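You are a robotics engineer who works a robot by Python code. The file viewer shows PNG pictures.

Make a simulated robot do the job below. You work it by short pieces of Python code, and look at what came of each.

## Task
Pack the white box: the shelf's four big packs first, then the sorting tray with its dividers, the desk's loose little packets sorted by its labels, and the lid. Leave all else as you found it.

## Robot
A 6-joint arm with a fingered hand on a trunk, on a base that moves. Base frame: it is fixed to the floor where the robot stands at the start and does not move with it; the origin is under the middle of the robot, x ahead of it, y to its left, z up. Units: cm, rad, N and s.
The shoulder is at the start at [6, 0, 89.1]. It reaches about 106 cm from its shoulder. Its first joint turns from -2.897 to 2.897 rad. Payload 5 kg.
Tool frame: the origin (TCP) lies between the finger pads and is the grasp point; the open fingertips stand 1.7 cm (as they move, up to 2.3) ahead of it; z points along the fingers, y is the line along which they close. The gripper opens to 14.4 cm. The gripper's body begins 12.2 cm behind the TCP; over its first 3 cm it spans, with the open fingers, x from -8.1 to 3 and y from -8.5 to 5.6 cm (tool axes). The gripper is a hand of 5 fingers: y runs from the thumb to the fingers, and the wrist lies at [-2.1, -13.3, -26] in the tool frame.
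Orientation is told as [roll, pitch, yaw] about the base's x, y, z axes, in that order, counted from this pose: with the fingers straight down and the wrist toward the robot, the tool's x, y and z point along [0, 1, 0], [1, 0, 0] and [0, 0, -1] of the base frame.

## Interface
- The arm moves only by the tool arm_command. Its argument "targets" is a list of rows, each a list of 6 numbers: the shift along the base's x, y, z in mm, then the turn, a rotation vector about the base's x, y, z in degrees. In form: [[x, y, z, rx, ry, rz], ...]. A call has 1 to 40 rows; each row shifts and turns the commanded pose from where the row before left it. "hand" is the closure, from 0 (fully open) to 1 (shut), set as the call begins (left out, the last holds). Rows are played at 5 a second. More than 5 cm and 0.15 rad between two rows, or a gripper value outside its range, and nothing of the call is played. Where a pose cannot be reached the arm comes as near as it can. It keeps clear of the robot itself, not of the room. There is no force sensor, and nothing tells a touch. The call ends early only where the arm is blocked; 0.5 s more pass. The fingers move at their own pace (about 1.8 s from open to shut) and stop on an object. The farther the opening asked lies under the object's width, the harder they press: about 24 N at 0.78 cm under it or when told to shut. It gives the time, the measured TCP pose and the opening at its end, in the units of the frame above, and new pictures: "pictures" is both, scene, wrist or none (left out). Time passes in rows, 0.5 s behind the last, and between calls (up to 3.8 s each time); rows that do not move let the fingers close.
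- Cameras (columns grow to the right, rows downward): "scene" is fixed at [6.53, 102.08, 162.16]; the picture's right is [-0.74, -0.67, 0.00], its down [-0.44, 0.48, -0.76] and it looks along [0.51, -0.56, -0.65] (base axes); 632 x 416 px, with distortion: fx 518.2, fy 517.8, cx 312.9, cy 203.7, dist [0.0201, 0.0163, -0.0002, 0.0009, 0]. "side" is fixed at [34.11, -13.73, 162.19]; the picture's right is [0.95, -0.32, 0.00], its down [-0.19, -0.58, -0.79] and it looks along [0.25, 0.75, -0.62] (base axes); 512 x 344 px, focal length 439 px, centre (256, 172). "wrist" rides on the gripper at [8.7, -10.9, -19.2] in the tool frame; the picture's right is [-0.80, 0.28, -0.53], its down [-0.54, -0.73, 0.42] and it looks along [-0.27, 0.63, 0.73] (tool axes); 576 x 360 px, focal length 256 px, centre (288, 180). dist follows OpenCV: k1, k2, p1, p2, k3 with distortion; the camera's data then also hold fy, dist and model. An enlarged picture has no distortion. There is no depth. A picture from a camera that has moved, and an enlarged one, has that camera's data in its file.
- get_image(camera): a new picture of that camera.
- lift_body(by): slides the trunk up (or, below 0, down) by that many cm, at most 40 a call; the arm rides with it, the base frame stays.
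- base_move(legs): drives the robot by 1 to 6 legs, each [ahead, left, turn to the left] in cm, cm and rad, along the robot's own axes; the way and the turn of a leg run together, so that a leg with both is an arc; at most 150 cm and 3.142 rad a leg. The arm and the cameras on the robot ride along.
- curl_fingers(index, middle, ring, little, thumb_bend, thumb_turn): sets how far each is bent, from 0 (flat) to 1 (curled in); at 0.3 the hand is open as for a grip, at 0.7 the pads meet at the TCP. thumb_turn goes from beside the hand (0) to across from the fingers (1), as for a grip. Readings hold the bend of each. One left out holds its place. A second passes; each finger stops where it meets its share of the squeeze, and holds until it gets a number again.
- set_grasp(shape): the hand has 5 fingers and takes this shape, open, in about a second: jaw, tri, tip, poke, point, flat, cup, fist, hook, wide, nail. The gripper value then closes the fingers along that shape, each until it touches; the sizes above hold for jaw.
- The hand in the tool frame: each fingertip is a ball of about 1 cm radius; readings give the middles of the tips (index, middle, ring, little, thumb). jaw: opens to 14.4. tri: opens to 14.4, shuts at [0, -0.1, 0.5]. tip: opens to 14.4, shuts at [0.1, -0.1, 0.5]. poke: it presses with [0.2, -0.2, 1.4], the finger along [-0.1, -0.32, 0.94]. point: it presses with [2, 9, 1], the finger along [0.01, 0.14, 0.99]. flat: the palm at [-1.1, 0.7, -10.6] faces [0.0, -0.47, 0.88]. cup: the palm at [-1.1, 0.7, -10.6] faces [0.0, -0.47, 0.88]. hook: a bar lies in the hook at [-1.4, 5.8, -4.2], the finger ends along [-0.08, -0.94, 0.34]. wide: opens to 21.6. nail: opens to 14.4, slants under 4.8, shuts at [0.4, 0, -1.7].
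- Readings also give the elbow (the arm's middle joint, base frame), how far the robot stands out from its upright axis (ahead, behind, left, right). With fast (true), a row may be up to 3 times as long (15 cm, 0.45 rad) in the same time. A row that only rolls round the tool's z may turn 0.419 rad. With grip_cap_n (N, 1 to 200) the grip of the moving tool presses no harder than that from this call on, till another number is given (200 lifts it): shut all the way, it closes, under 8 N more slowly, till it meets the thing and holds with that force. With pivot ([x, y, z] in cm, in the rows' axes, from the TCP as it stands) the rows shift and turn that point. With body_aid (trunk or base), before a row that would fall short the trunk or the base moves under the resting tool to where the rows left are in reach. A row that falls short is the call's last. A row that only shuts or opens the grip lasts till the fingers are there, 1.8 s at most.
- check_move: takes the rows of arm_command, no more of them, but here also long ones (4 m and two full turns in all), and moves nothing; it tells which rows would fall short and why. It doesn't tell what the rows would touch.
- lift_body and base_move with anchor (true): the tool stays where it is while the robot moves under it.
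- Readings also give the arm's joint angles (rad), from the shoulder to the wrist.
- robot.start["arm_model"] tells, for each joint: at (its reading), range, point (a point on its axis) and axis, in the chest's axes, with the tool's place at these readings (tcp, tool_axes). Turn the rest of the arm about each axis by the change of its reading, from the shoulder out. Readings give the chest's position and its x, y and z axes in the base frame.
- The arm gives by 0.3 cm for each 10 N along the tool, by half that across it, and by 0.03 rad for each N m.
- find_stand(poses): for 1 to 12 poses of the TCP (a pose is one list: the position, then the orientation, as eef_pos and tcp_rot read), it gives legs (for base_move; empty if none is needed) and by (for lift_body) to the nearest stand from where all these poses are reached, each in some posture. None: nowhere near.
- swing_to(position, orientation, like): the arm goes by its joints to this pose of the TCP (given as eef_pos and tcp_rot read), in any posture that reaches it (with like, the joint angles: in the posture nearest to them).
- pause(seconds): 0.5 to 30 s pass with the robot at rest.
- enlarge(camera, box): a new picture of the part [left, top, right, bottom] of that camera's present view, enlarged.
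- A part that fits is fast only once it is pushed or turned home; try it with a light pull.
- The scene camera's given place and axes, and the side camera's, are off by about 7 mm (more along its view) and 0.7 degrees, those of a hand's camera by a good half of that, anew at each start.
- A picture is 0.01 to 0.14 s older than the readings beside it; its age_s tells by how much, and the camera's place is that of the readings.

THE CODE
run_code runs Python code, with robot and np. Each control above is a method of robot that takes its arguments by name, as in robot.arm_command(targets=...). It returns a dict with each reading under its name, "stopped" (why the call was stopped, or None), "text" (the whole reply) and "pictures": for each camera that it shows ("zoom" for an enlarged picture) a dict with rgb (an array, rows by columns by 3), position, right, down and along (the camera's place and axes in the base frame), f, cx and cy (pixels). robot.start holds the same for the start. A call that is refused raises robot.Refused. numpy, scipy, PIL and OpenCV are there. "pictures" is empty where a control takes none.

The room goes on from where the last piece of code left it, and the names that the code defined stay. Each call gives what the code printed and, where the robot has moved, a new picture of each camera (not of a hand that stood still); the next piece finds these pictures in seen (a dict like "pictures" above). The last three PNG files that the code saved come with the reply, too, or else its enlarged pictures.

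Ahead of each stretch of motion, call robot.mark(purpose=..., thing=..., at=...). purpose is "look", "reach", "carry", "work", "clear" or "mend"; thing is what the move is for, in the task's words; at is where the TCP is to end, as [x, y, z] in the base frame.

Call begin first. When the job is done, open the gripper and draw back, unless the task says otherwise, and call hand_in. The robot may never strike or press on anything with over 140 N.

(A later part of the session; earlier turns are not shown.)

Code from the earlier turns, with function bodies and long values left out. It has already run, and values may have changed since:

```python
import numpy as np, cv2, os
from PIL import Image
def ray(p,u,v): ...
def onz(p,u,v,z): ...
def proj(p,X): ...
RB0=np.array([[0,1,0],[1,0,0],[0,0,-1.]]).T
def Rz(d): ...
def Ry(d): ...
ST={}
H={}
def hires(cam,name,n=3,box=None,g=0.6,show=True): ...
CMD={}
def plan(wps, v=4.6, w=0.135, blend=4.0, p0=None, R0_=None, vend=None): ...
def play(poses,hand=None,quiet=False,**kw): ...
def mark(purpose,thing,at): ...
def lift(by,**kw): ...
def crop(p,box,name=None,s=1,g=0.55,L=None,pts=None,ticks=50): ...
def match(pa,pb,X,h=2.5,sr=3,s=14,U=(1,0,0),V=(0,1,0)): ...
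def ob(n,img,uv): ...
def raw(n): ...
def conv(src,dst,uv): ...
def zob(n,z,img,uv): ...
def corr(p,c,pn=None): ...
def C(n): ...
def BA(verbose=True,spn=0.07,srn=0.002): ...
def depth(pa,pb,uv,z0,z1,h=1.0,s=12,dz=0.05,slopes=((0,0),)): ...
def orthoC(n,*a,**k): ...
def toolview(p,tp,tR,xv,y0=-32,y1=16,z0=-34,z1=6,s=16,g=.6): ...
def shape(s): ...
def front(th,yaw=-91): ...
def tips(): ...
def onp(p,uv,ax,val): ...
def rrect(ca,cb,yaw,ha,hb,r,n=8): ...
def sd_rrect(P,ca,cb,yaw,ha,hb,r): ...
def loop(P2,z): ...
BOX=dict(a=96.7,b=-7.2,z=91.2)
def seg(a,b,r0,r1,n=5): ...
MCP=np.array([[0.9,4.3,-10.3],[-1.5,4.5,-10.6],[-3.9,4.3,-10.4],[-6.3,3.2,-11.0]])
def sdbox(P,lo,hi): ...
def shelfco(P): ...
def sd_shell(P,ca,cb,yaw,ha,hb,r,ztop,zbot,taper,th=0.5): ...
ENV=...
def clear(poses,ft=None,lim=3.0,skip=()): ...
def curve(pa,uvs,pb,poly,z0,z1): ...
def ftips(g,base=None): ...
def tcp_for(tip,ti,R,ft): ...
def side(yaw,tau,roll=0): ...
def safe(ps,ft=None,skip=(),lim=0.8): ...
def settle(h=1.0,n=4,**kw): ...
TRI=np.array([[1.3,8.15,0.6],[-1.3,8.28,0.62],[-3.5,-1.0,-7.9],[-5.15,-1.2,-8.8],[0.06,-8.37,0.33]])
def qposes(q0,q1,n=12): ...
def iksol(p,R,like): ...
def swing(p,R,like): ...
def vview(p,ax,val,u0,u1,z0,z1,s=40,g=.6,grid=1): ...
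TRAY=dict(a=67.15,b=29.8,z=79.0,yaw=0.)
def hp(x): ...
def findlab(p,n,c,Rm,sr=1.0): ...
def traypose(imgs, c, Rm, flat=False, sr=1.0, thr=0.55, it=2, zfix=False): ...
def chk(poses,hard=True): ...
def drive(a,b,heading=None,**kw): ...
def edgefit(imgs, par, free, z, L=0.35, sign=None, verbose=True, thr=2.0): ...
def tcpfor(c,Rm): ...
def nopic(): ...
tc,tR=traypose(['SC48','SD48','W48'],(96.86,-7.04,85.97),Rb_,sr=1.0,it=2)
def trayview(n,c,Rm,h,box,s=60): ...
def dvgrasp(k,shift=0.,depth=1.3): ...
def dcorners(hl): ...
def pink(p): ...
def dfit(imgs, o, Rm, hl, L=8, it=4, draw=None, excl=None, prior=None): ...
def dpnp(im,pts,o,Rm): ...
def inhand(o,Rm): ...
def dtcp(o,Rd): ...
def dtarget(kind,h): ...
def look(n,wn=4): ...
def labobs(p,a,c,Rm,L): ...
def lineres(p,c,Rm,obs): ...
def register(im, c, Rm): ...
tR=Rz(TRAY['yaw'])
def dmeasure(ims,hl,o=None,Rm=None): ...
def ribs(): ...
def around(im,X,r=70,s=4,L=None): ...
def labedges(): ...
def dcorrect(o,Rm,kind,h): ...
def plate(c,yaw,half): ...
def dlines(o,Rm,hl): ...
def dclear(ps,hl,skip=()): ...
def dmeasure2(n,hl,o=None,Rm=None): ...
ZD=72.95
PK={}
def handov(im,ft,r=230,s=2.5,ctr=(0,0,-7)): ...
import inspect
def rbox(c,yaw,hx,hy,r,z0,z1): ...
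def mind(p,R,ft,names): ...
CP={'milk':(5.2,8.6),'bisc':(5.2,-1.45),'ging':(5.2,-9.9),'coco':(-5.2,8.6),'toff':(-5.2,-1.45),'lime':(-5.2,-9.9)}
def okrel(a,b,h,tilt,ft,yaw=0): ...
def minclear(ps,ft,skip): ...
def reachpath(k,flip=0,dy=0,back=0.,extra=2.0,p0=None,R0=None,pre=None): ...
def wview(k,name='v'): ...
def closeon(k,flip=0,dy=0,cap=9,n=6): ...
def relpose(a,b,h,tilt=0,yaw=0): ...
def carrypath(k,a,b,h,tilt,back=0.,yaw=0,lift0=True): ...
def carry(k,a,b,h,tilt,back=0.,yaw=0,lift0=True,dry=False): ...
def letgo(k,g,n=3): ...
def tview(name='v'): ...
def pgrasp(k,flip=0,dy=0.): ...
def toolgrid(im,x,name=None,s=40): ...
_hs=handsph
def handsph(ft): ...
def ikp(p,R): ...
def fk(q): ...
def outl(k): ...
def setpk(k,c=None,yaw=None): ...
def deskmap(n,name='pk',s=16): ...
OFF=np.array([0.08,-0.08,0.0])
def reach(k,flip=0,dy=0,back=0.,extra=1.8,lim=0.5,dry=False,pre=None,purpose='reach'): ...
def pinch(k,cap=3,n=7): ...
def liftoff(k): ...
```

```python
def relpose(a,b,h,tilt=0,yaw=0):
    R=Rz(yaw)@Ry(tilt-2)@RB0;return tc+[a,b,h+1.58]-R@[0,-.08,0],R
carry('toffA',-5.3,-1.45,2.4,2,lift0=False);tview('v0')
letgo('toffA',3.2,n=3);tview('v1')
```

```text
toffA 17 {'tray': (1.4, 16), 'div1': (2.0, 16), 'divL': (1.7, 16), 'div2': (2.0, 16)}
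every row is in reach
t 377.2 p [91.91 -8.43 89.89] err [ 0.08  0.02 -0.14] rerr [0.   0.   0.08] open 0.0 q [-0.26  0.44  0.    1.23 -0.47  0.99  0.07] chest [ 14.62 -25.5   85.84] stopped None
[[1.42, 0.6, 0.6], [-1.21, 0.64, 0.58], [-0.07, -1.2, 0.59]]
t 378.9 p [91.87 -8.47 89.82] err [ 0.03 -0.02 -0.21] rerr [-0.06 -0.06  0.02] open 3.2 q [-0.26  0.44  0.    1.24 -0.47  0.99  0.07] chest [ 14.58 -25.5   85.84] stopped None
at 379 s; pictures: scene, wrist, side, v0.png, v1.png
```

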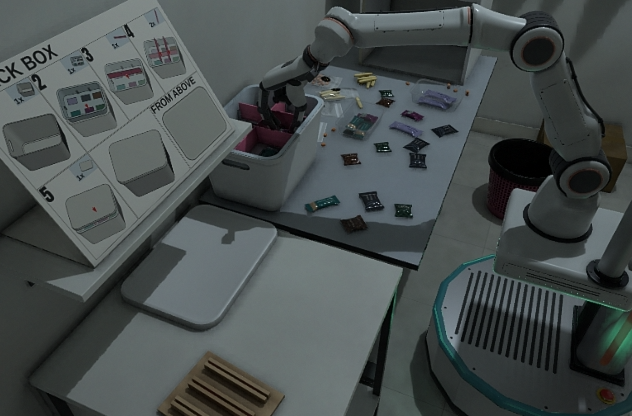

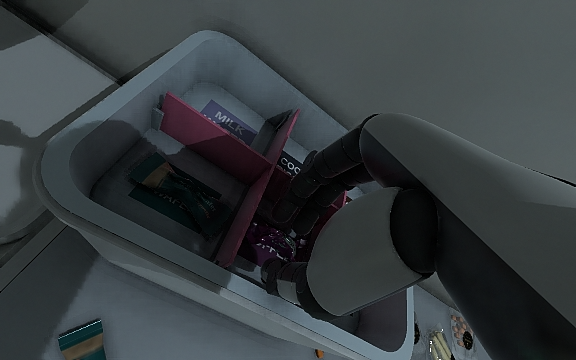

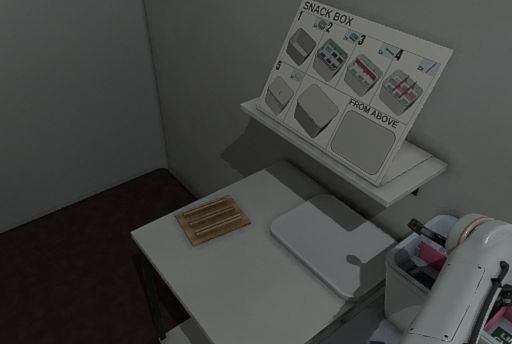

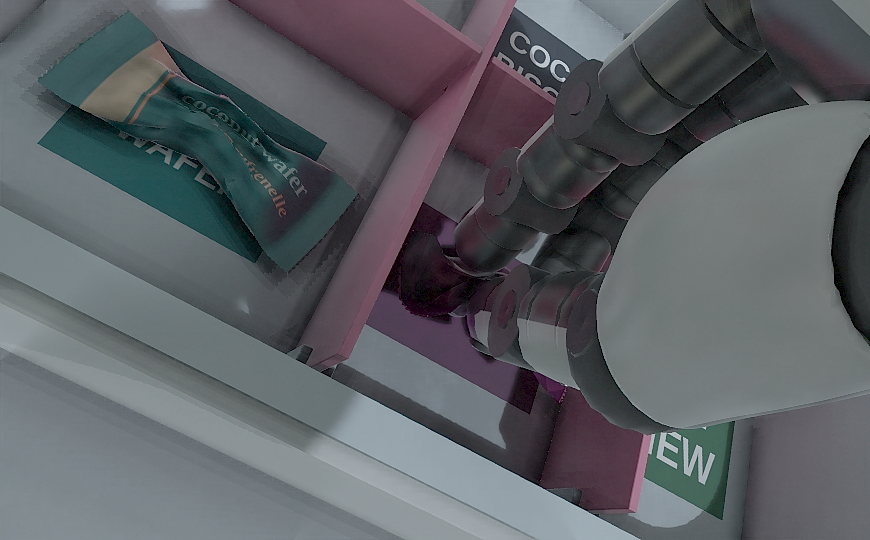

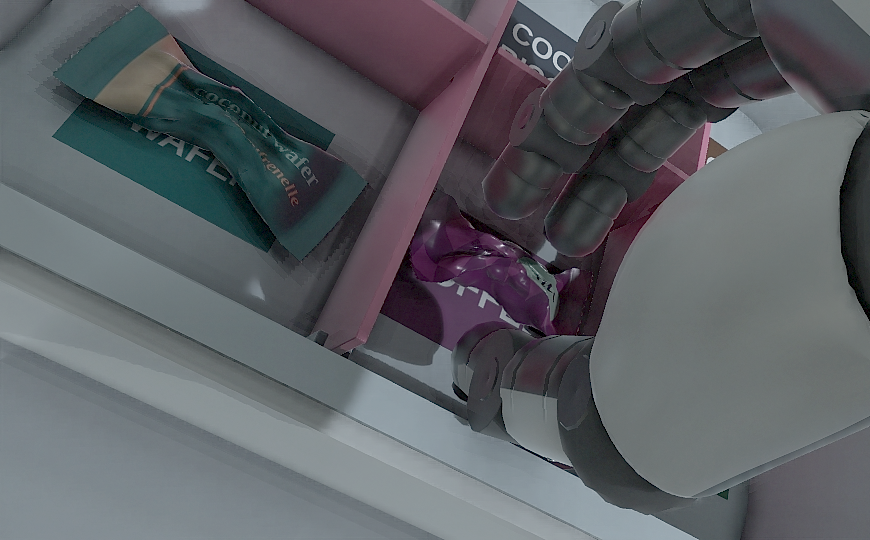

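```python
hires('scene','SC72',n=6,box=(195,70,335,215),show=False)
print([ (n,H[n]['rgb'].shape) for n in('SC72','SC65','SC54','SC48','SCt')])
def warp(n,ref):
    p,q=C(n),C(ref);s=q['f']/p['f'];M=np.array([[s,0,q['cx']-p['cx']*s],[0,s,q['cy']-p['cy']*s]]);return cv2.warpAffine(p['rgb'],M,q['rgb'].shape[1::-1])
g=lambda a:(255*(a/255.)**.55).astype(np.uint8)
A=g(H['SC72']['rgb']);B0=g(warp('SC0','SC72'));B1=g(warp('SC65','SC72'))
m=A.copy();m[...,0]=B0[...,0];m2=A.copy();m2[...,0]=B1[...,1];m2[...,1]=A[...,1];m2[...,2]=A[...,1]
Image.fromarray(np.hstack([m,m2])).save('v.png');Image.fromarray(A).save('v2.png')
```

```text
[('SC72', (866, 840, 3)), ('SC65', (599, 632, 3)), ('SC54', (599, 632, 3)), ('SC48', (673, 726, 3)), ('SCt', (570, 1065, 3))]
at 379 s; pictures: v.png, v2.png
```

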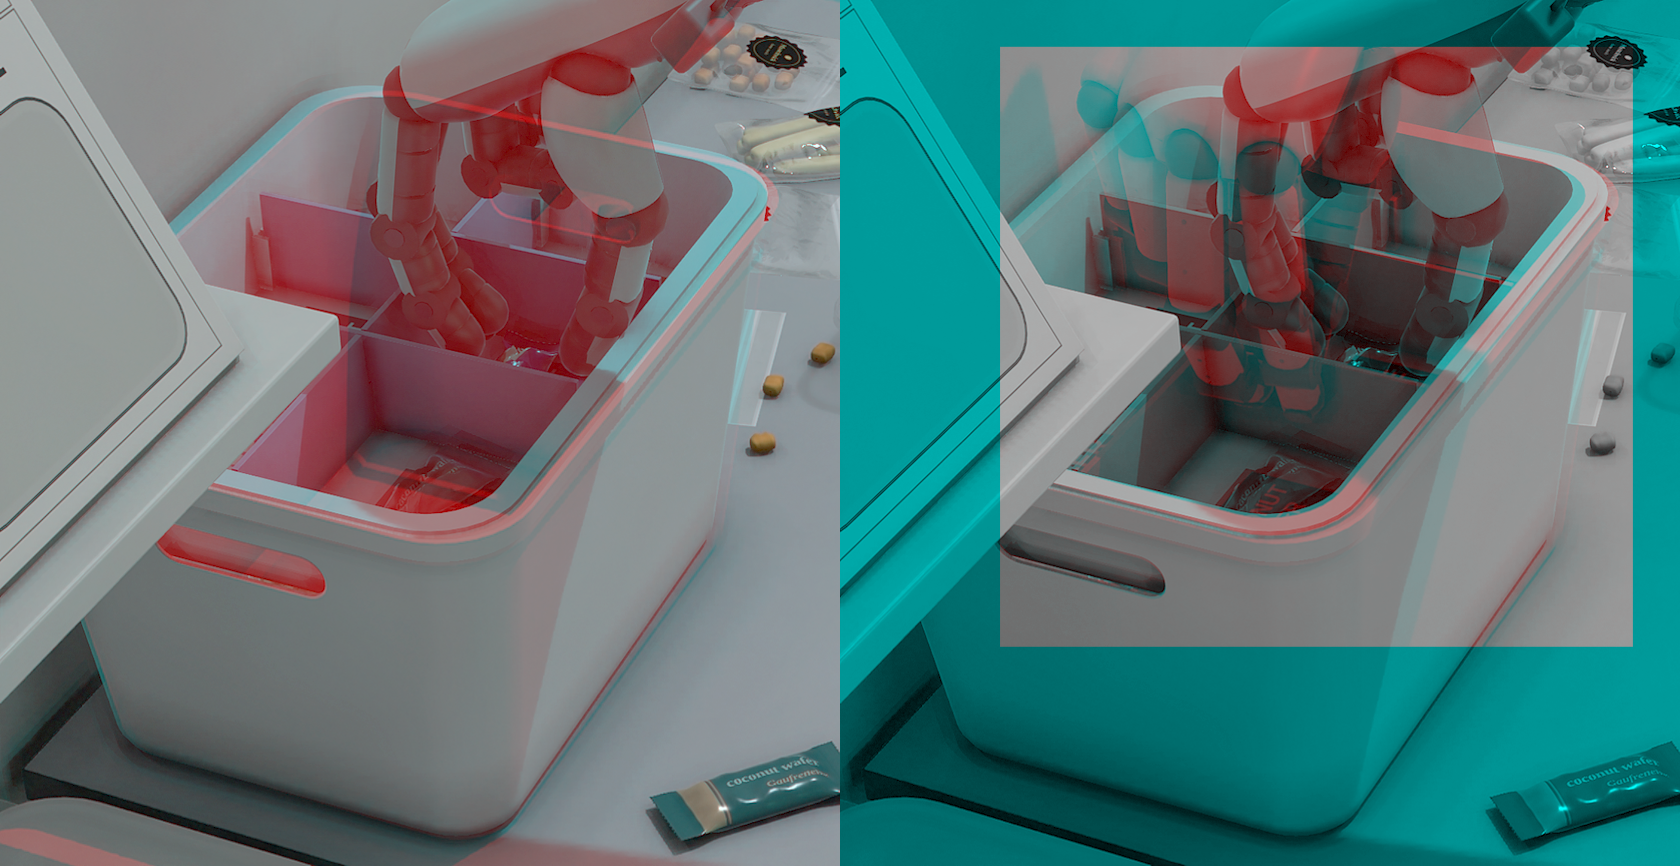

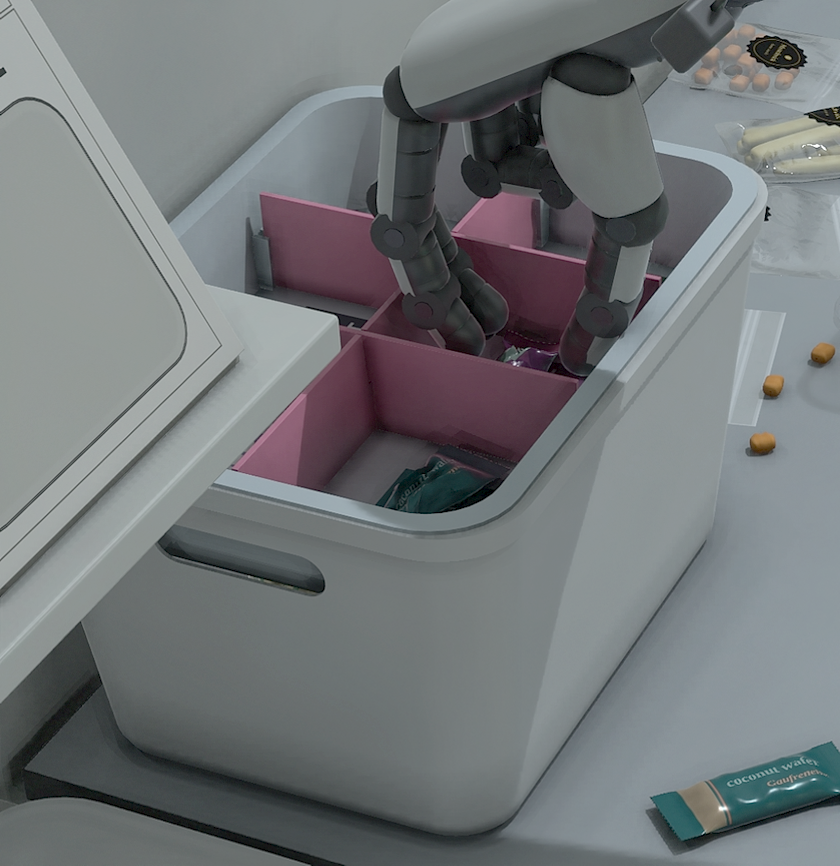

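```python
def handsph(ft):
    ft=np.array(ft,float);S_,N=_hs(ft);keep=(N!='thumb');Ts=[];Ns=[]
    t=ft[4];u=np.clip((-t[1]-3)/5.3,0,1)
    ip=t+[0,-1.3*(1-u),-2.7];mc=np.array([0,-5.1+(t[1]+3)*.45,-6.5]);th=np.array([0,-4.4+(t[1]+3)*.25,-9.8])
    T=seg(t+[0,0,.15],ip,1.15,1.22)+seg(ip,mc,1.22,1.5)+seg(mc,th,1.5,2.7)+seg(th,np.array([0,-4,-12.5]),2.7,2.5);Ts+=T;Ns+=['thumb']*len(T)
    for i,(n,dip,pip) in enumerate([('index',(1.5,-1.6),(3.0,-4.7)),('middle',(2.4,-1.3),(4.3,-4.8))]):
        t=ft[i]
        if t[2]<-2:continue
        u=np.clip(1-(t[1]-2.6)/5.6*.62,.38,1.3);d=t+[0,dip[0]*min(u,1.05),dip[1]];p_=t+[0,pip[0]*u,pip[1]]
        T=seg(t,d,1.0,1.05)+seg(d,p_,1.05,1.17)+seg(p_,MCP[i],1.17,1.25);Ts+=T;Ns+=[n]*len(T)
    return np.vstack([S_[keep],np.array(Ts)]),np.r_[N[keep],Ns]
print(mind(ST['p'],ST['R'],ST['fingertips'],['divL']))
p,R=pgrasp('biscA');p0=CMD['p'].copy()
ps=plan([(p0+[-.3,0,1.2],None),(p0+[-.3,0,6.6],None),((78,-8,96.5),Rz(18)@RB0),(p+[0,0,12],R)],blend=4,v=4.2)
print(minclear(ps[4:],ST['fingertips'],()),np.array([q for q,_ in ps[:5]]));chk(ps)
play(ps[:4],quiet=True);mark('reach','cocoa biscuit packet',p);play(ps[4:])
shape('tip');TIP=ST['fingertips'].copy()
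hires('scene','SC72',n=6,box=(195,70,335,215),show=False)
A=g(H['SC72']['rgb']);m=A.copy();m[...,0]=B0[...,0];m2=A.copy();m2[...,0]=B1[...,1];m2[...,1]=A[...,1];m2[...,2]=A[...,1]
Image.fromarray(np.hstack([m,m2])).save('v.png')
```

```text
-0.9744770649719897
{} [[91.54 -8.45 91.59]
 [91.51 -8.45 94.37]
 [89.7  -8.39 96.53]
 [85.79 -8.26 96.58]
 [81.8  -8.13 96.54]]
every row is in reach
t 382.5 p [66.69 -7.82 86.57] err [-0.18 -0.06 -0.23] rerr [-0.04 -0.15  0.14] open 3.19 q [-0.24 -0.19  0.    2.07  0.13  0.8  -0.76] chest [ 14.53 -25.51  85.85] stopped None
[[0.03, 8.09, 0.4], [-1.31, -0.49, -6.45], [-3.57, -1.04, -7.77], [-5.07, -1.25, -8.8], [0.02, -8.17, 0.29]] 14.19
at 383 s; pictures: scene, wrist, side, v.png
```

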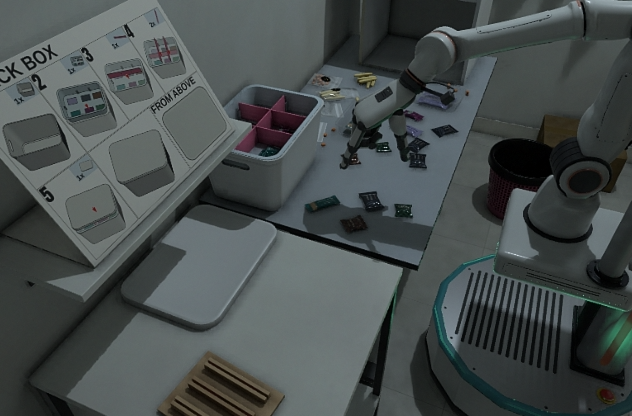

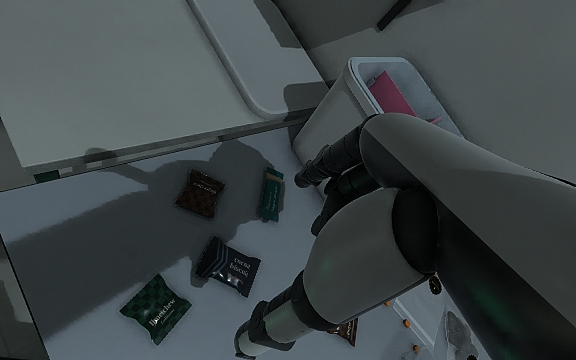

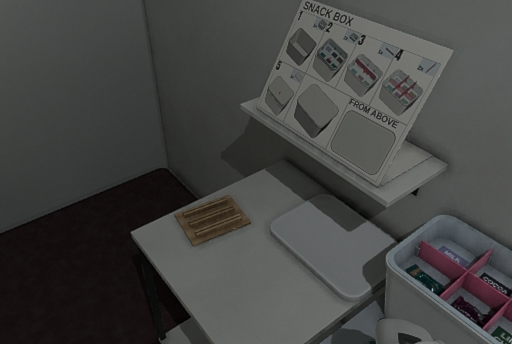

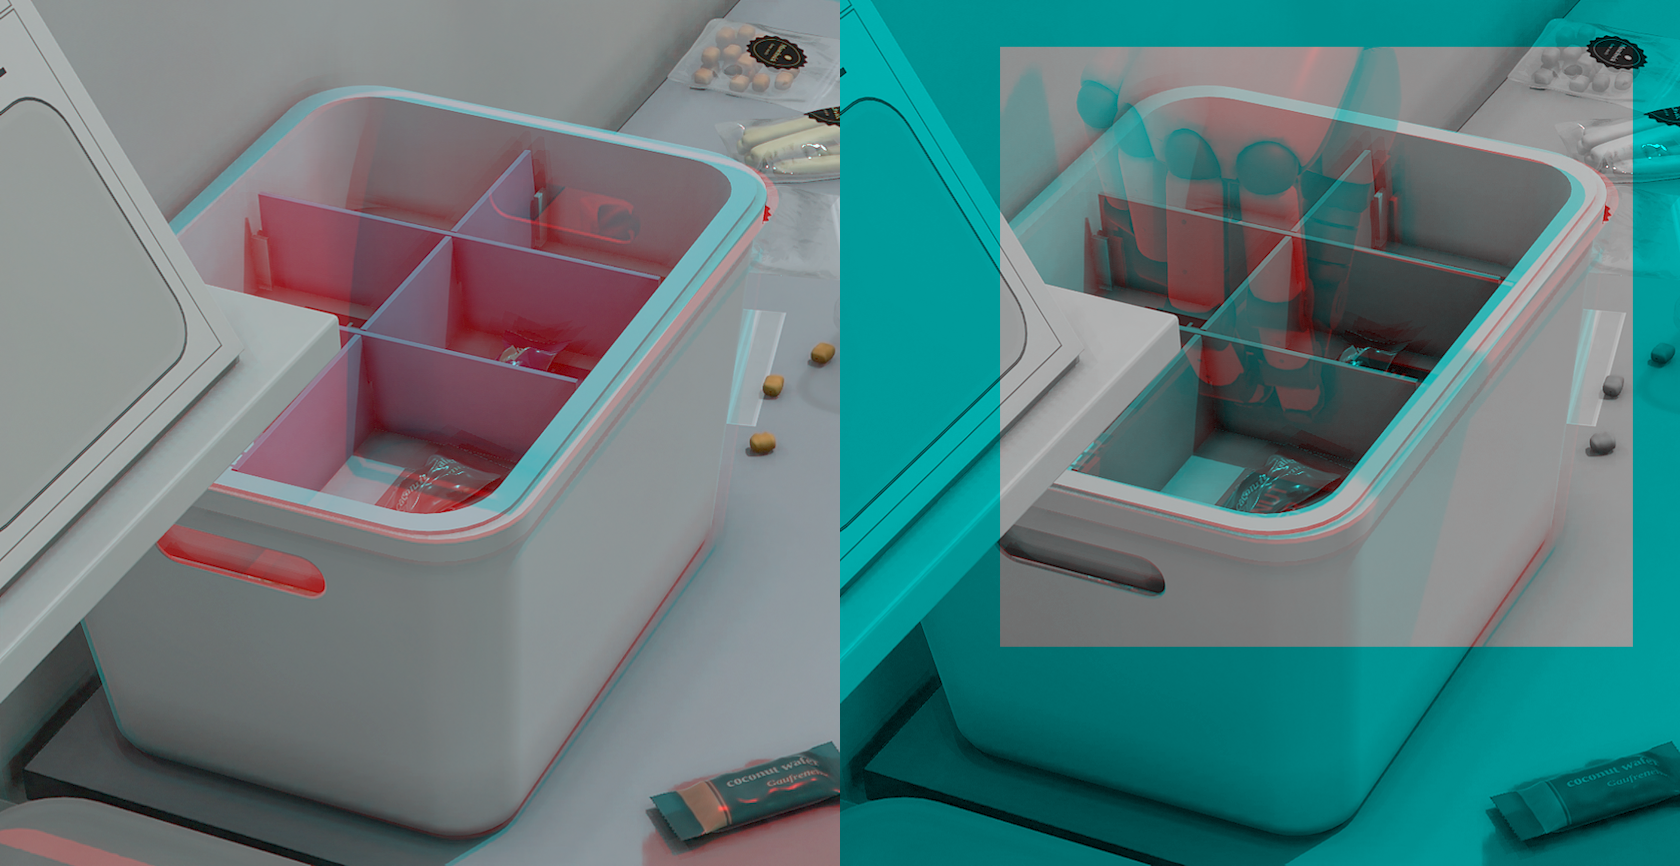

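```python
print(BOX,TRAY)
hires('side','SD72',n=6,box=(225,90,512,344),show=False);p=C('SD72');crop(p,(0,0,p['rgb'].shape[1],p['rgb'].shape[0]),'v',s=.8);None
```

```text
{'a': 96.86, 'b': -7.04, 'z': 91.25, 'yaw': -0.1} {'a': np.float64(97.0525949258504), 'b': np.float64(-6.9984216505067165), 'z': np.float64(91.53032698396719), 'yaw': -0.15}
at 383 s; pictures: v.png
```

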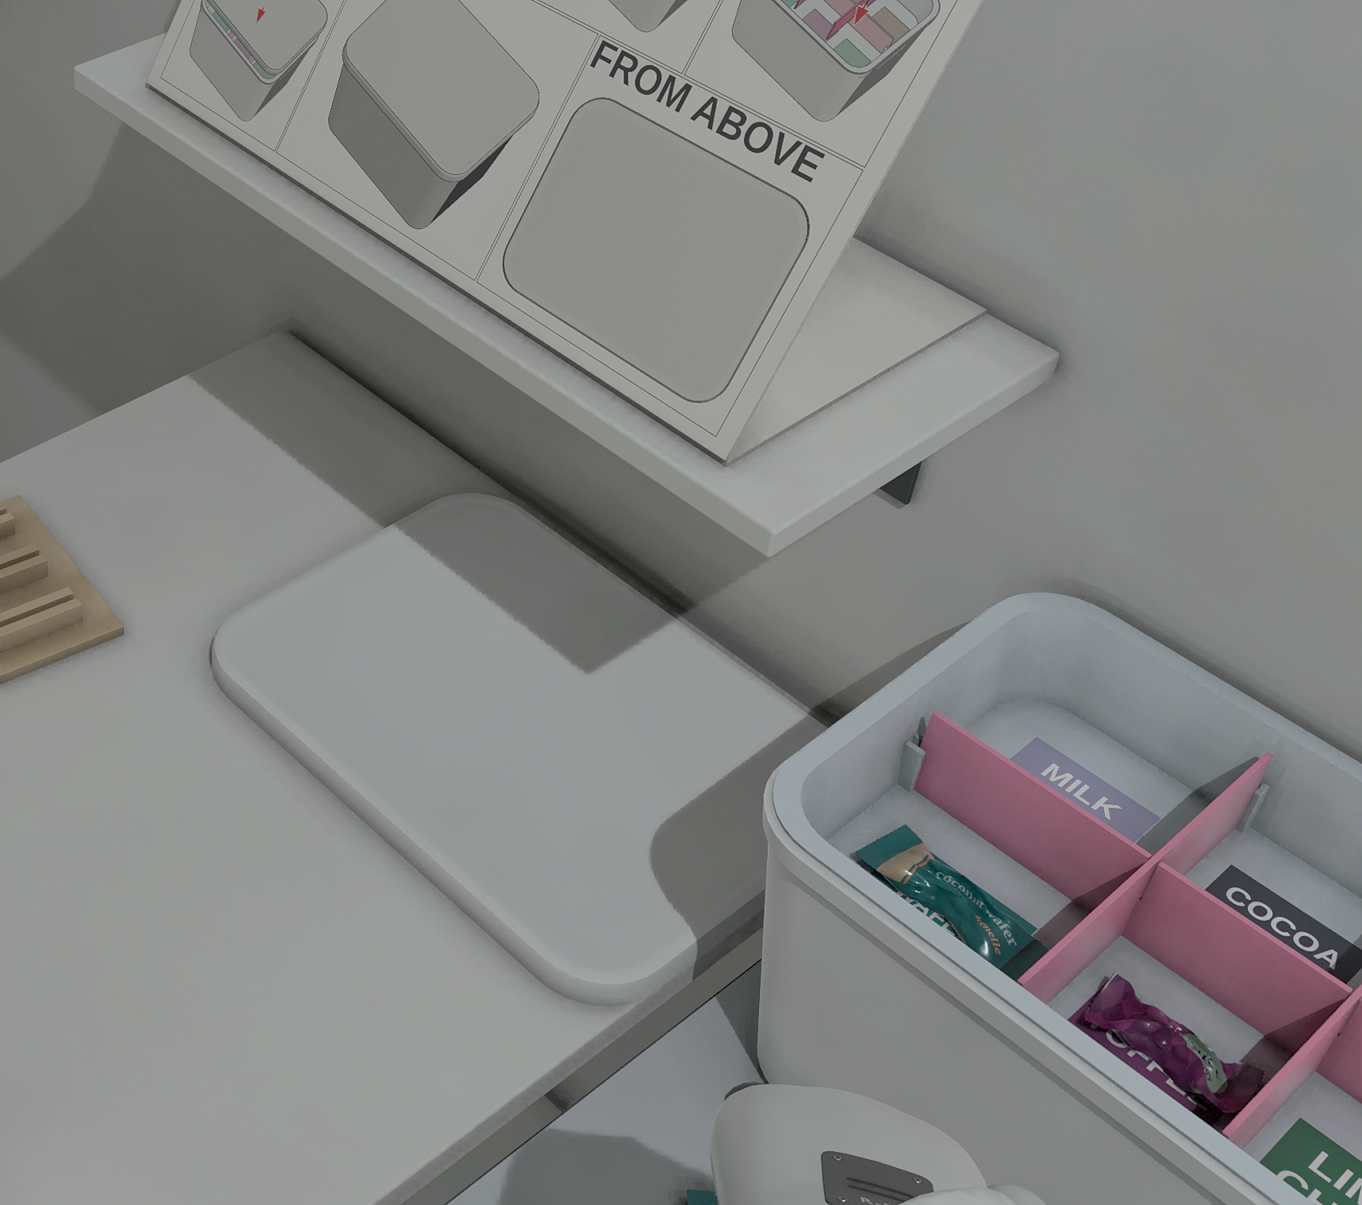

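```python
q=H['v']
for z in(103.0,103.2,103.4):print(onz(q,772,535,z),onz(q,1058,352,z),onz(q,75,68,z))
print('table back corner',onz(q,289,329,73.3))
print('bracket',[onp(q,(908,504),0,a) for a in(109,110,111,112)])
p=C('SD0');u,v=proj(p,np.array([110,90,0.]))[0];print(u,v,p['rgb'].shape)
hires('side','SDw',n=4,box=(100,100,260,260),show=False);p=C('SDw');crop(p,(0,0,p['rgb'].shape[1],p['rgb'].shape[0]),'v2',s=1.5,g=.45,L=[(np.array([a,40,0.]),np.array([a,260,0.])) for a in(106,110,114)])
c1,R1=traypose(['SD72'],tc+[.4,0,0],tR,flat=True,zfix=True)
for im in('SC72','SD72'):
    edgefit([im],[97.5,-7,-.15,10.7,15.07,3.0],[0,1,2],91.53)
edgefit(['SC72','SD72'],[97.5,-7,-.15,10.7,15.07,3.0],[0,1,2],91.53);edgefit(['SC54','SD54'],[97.05,-7,-.15,10.7,15.07,3.0],[0,1,2],91.53)
```

```text
[ 88.7   12.11 103.  ] [109.73  12.26 103.  ] [ 89.    62.83 103.  ]
[ 88.49  11.99 103.2 ] [109.45  12.14 103.2 ] [ 88.79  62.54 103.2 ]
[ 88.28  11.87 103.4 ] [109.17  12.02 103.4 ] [ 88.58  62.24 103.4 ]
table back corner [109.59  66.06  73.3 ]
bracket [array([109.  ,  16.92,  90.68]), array([110.  ,  17.43,  89.81]), array([111.  ,  17.93,  88.93]), array([112.  ,  18.44,  88.05])]
990.7507073497337 1037.1123466325676 (1376, 2048, 3)
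[('SD72', 'milk', 0.61), ('SD72', 'cocoa', 0.6)] rms 0.03
tray [97.54 -7.01 86.05] [0.   0.   1.03]
['SC72'] [97.63 -6.99  0.98 10.7  15.07  3.  ] 122 med 0.018
['SD72'] [97.59 -7.02  1.12 10.7  15.07  3.  ] 82 med 0.009
['SC72', 'SD72'] [97.61 -7.    1.07 10.7  15.07  3.  ] 202 med 0.029
['SC54', 'SD54'] [97.12 -6.99 -0.28 10.7  15.07  3.  ] 133 med 0.018
at 383 s; pictures: v2.png
```

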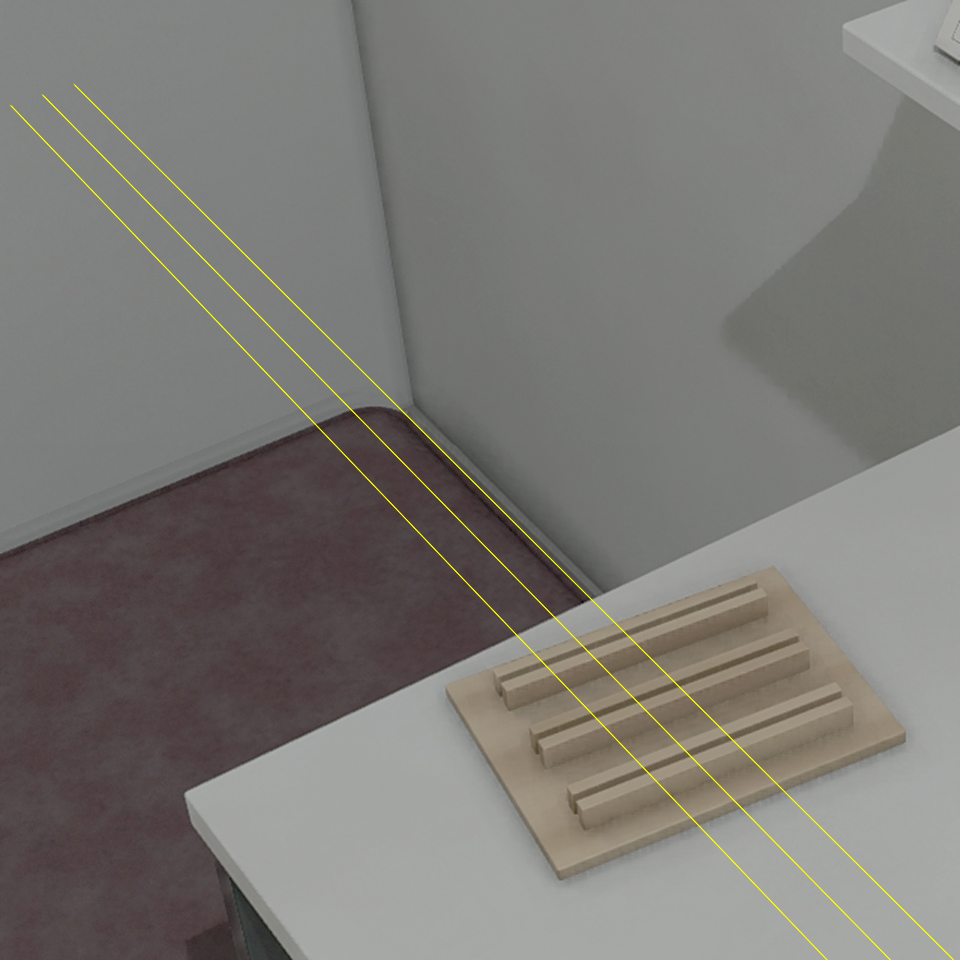

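```python
for zl in(74.6,75.2):
    s1=onz(q,588,672,zl);s2=onz(q,675,618,zl);e=np.array([88.6,12.05,101.3]);n_=np.cross([1,0,0],(s1+s2)/2-e)
    out=[]
    for uv in((762,563),(725,586),(700,602)):
        o_,d_=ray(q,*uv);out.append(o_+d_*((e-o_)@n_)/(d_@n_))
    print(s1,s2,np.array(out))
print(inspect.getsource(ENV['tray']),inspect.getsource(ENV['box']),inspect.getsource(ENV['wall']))
hires('side','SDw',n=6,box=(380,205,450,250),show=False);p=C('SDw');crop(p,(0,0,p['rgb'].shape[1],p['rgb'].shape[0]),'v2',s=2.5,g=.5);None
```

```text
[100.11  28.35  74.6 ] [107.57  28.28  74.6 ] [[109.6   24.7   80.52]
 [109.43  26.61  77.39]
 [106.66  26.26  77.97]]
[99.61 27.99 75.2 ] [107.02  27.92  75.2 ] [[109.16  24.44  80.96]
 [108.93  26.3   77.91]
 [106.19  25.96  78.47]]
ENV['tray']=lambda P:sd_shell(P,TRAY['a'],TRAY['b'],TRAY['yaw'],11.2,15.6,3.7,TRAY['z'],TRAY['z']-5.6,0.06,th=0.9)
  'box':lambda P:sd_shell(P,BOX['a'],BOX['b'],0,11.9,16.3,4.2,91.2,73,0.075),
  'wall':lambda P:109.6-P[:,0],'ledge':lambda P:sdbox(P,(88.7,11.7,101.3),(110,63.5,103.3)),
at 383 s; pictures: v2.png
```

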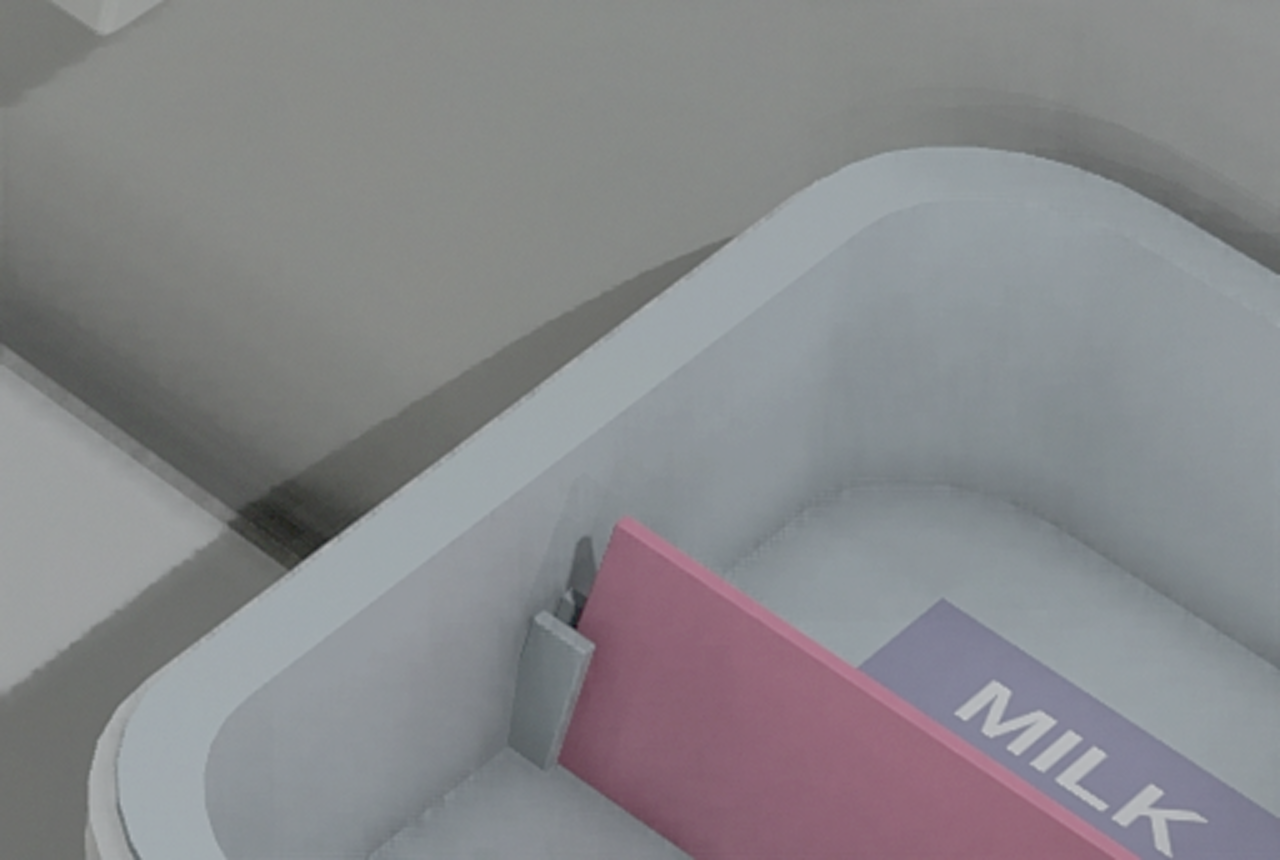

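```python
def settray(a,b,yaw):
    global tc,tR
    tc=np.array([a,b,86.05]);tR=Rz(yaw);TRAY.update(a=a,b=b,yaw=yaw);BOX.update(a=a-.19,b=b-.04,yaw=yaw)
    ENV['box']=lambda P:sd_shell(P,BOX['a'],BOX['b'],BOX['yaw'],11.9,16.3,4.2,91.2,73,0.075)
    ENV['divL']=plate(tc+tR@[0.04,0,2.35],yaw,(.15,14.1,2.35));ENV['div1']=plate(tc+tR@[0,2.97,2.35],yaw,(10,.15,2.35));ENV['div2']=plate(tc+tR@[0,-5.87,2.35],yaw,(10,.15,2.35))
settray(97.55,-7.0,1.15)
TRI0=TRI.copy();TRI=TIP.copy()
def pgrasp(k,flip=0,dy=0.):
    P=PK[k];R=Rz(P['yaw']+flip)@Ry(1.5)@RB0
    return np.array([P['c'][0],P['c'][1],ZD+1.85])-R@[0,-0.08+dy,0],R
def relpose(a,b,h,tilt=0,yaw=0):
    R=Rz(yaw+TRAY['yaw'])@Ry(tilt)@RB0;return tc+tR@[a,b-.25,h+1.6]-R@[0,-.08,0],R
def okrel(a,b,h,tilt,ft,yaw=0):
    p,R=relpose(a,b,h,tilt,yaw)
    return mind(p,R,ft,['tray','box','divL','div1','div2'])>0.3 and mind(p,R,ft,['wall','ledge','sheet'])>0.8
for kd in('bisc','lime'):
    a,b=CP[kd];ft=ftips(3.0,TIP);print(kd)
    for tilt in((4,0,-5) if a<0 else (0,-6,-12,-18,-24)):
        out=[next((h for h in np.arange(0.2,7,.2) if okrel(a+da,b,h,tilt,ft)),9) for da in np.arange(-2.5,2.6,.5)];print('  ',tilt,np.array(out).round(1))
OFF=np.array([-.1,-.05,-.12])
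p,R=pgrasp('biscA');ps=plan([(p-OFF+[0,0,4],R),(p-OFF,R)],vend=.7,v=2.6);print(minclear(ps,ftips(5.8,TIP),('desk','p_biscA')),len(ps))
play(ps,hand=1-5.8/14.4,grip_cap_n=20);print(ST['p']-p,ST['fingertips'][[0,4]],tips()[[0,4],2]);wview('biscA','v0')
```

```text
bisc
   0 [5.  5.  4.6 3.8 9.  9.  9.  9.  9.  9.  9. ]
   -6 [5.4 5.2 5.  4.2 3.4 9.  9.  9.  9.  9.  9. ]
   -12 [5.6 5.4 5.  4.4 3.8 3.2 9.  9.  9.  9.  9. ]
   -18 [5.8 5.6 5.2 4.6 4.2 3.6 3.2 9.  9.  9.  9. ]
   -24 [6.  5.8 5.4 4.8 4.4 4.  3.6 3.  9.  9.  9. ]
lime
   4 [5.6 5.6 5.2 4.2 3.  3.2 3.8 4.2 4.6 5.  5. ]
   0 [5.8 5.8 5.4 4.4 3.4 3.  3.4 3.8 4.4 4.8 4.8]
   -5 [6.  6.  5.6 4.8 3.8 3.  3.  3.6 4.2 4.6 4.6]
{'p_limeA': (1.8, 6)} 7
t 385.3 p [67.02 -7.68 74.92] err [0.06 0.03 0.  ] rerr [0.05 0.02 0.14] open 5.48 q [-0.24 -0.05  0.    2.23  0.39  0.49 -0.89] chest [ 14.54 -25.5   85.85] stopped None
[0.16 0.08 0.12] [[ 0.12  3.65  0.62]
 [ 0.05 -3.81  0.38]] [74.21 74.64]
at 385 s; pictures: scene, wrist, side, v0.png
```

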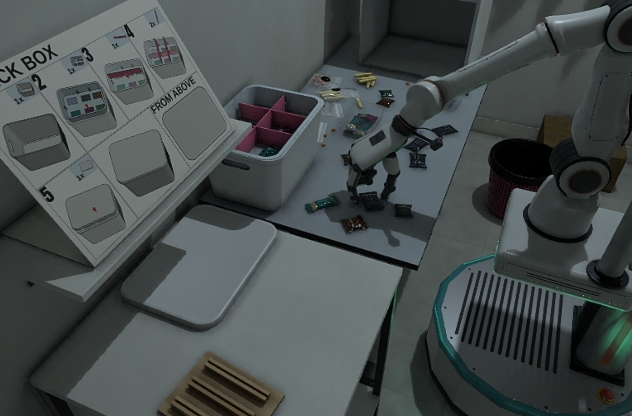

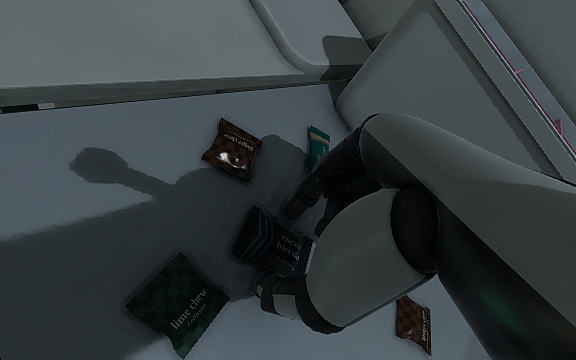

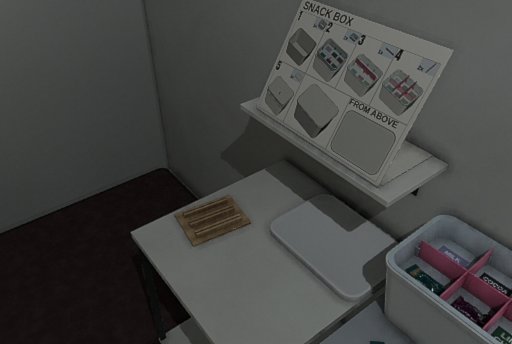

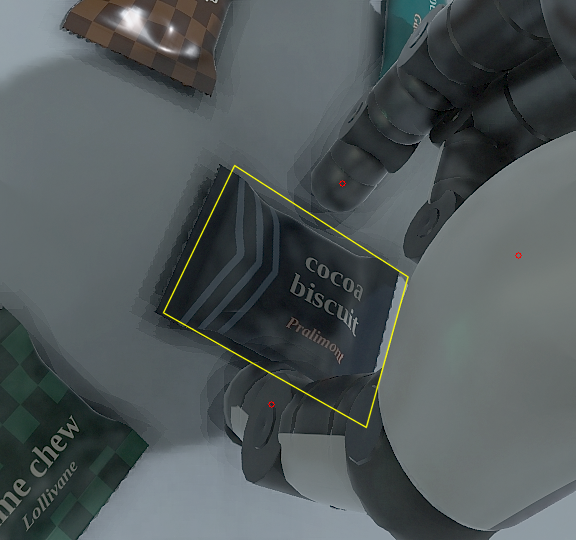

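```python
pinch('biscA',cap=1.5,n=7);wview('biscA','v0')
liftoff('biscA')
hires('scene','SCp',n=6,box=(320,150,425,219),show=False);Image.fromarray(around('SCp',ST['p'],r=120,s=3)).save('v.png')
```

```text
t 388.0 p [67.   -7.68 74.97] err [0.03 0.03 0.05] rerr [0.18 0.04 0.02] open 0.0 q [-0.24 -0.05  0.    2.23  0.39  0.49 -0.89] chest [ 14.54 -25.51  85.84] stopped None
[[0.19, 0.66, 0.67], [-1.25, -0.53, -6.9], [-0.03, -1.27, 0.39]]
t 389.5 p [66.88 -7.66 79.02] err [-0.09  0.05 -0.1 ] rerr [-0.03  0.25  0.02] open 0.0 q [-0.24 -0.1   0.    2.17  0.26  0.61 -0.81] chest [ 14.54 -25.51  85.84] stopped None
[[0.29, 0.43, 0.58], [-1.3, -0.48, -7.13], [0.02, -1.08, 0.4]]
at 389 s; pictures: scene, wrist, side, v0.png, v1.png, v.png
```

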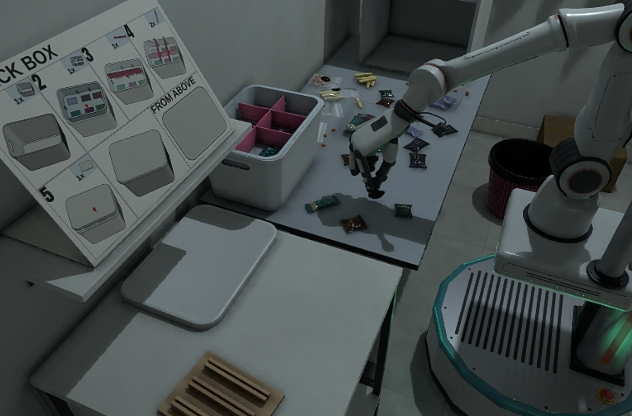

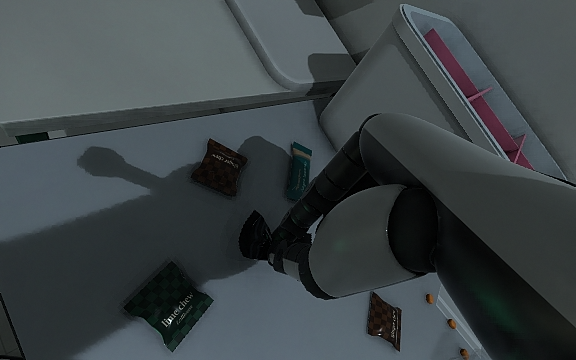

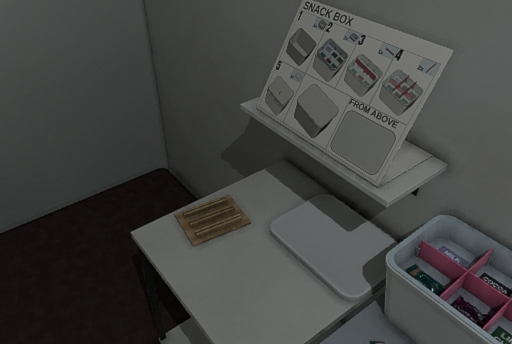

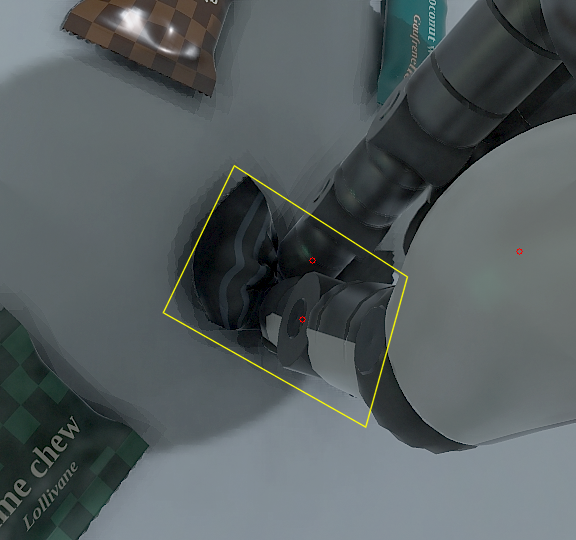

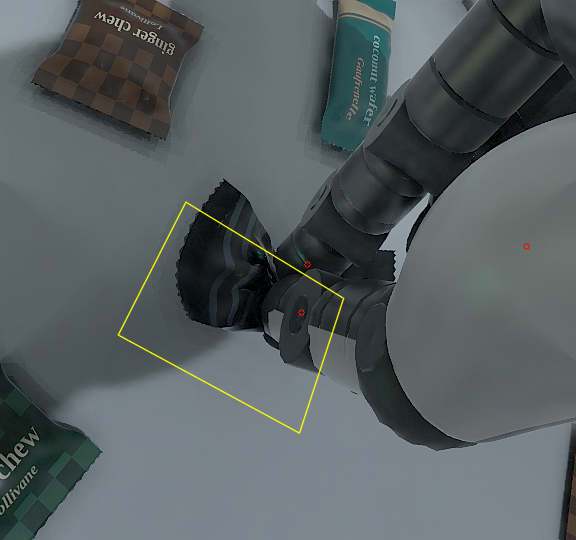

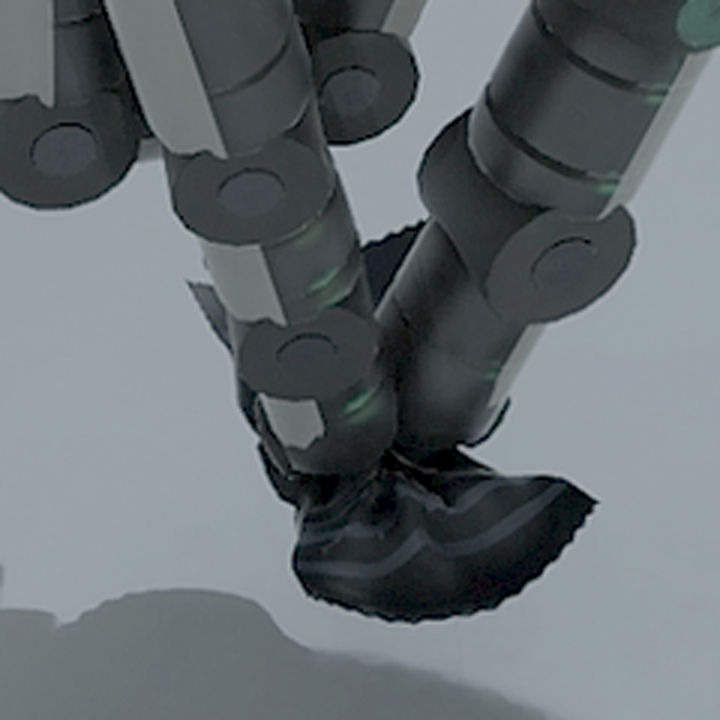

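```python
def pgrasp(k,flip=0,dy=0.):
    P=PK[k];R=Rz(P['yaw']+flip)@Ry(0.3)@RB0
    return np.array([P['c'][0],P['c'][1],ZD+1.85])-R@[0,-0.08+dy,0],R
def besth(a,b,tilt,g=3.2,hmin=0.2):
    return next((h for h in np.arange(hmin,7.5,.1) if okrel(a,b,h,tilt,ftips(g,TIP))),None)
def put(k,a,b,tilt,g=3.2,hmin=0.2,back=0.):
    h=besth(a,b,tilt,g,hmin);print('release height',h);assert h is not None
    ps=carry(k,a,b,h,tilt,back=back,lift0=False,dry=True)
    mark('carry',PK[k]['name']+' packet',ps[-1][0]);play(ps,grip_cap_n=3);tview('v0')
    print('tray clearance when open',mind(ST['p'],ST['R'],ftips(g,TIP),['tray','divL','div1','div2']))
    mark('clear',PK[k]['name']+' packet',CMD['p']+[0,0,5]);play([(CMD['p'],CMD['R'])]*2,hand=1-g/14.4,grip_cap_n=12);ENV.pop('p_'+k,None);tview('v1')
put('biscA',3.2,-1.45,0)
```

```text
release height 5.000000000000002
biscA 14 {'divL': (1.3, 13)}
would fall short: row 12 (row 12: the arm is stretched; short by 0.7 cm and 0.0 rad; another posture of the arm reaches the last pose; with body_aid the robot looks for a place from which the rows are in reach)
Traceback (most recent call last):
  File "code167", line 12, in <module>
    put('biscA',3.2,-1.45,0)
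    ~~~^^^^^^^^^^^^^^^^^^^^^
  File "code167", line 8, in put
    ps=carry(k,a,b,h,tilt,back=back,lift0=False,dry=True)
  File "code144", line 15, in carry
    chk(ps)
    ~~~^^^^
  File "code96", line 4, in chk
    if hard and 'every row is in reach' not in t: raise RuntimeError('check_move')
                                                  ^^^^^^^^^^^^^^^^^^^^^^^^^^^^^^^^
RuntimeError: check_move
at 389 s; pictures: scene, wrist, side
```

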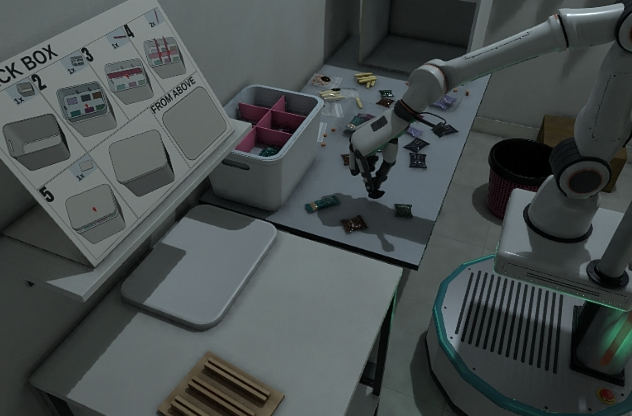

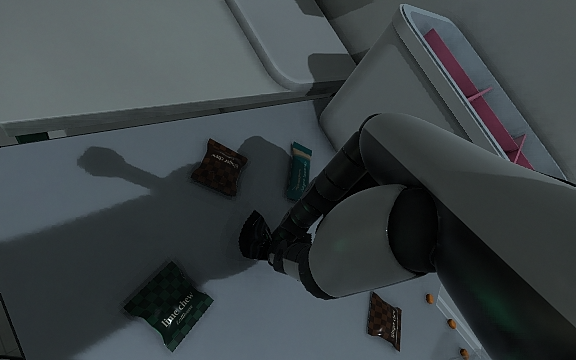

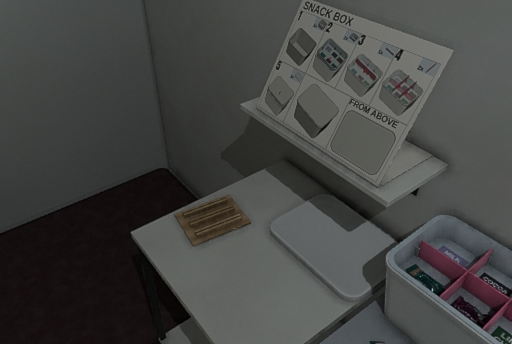

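```python
put('biscA',5.8,-1.45,-19)
```

```text
release height 3.200000000000001
biscA 15 {'tray': (2.0, 14), 'divL': (1.7, 14)}
every row is in reach
t 392.9 p [103.39  -8.64  90.84] err [-0.07 -0.06 -0.04] rerr [-0.27  0.03  0.1 ] open 0.0 q [-0.23  0.57  0.    1.16 -0.52  0.56  0.31] chest [ 14.74 -25.53  85.82] stopped None
tray clearance when open 0.27799331012024675
t 394.3 p [103.39  -8.65  90.84] err [-0.07 -0.07 -0.04] rerr [-0.27  0.03  0.1 ] open 3.26 q [-0.23  0.57  0.    1.16 -0.52  0.56  0.31] chest [ 14.74 -25.53  85.82] stopped None
at 394 s; pictures: scene, wrist, side, v0.png, v1.png
```

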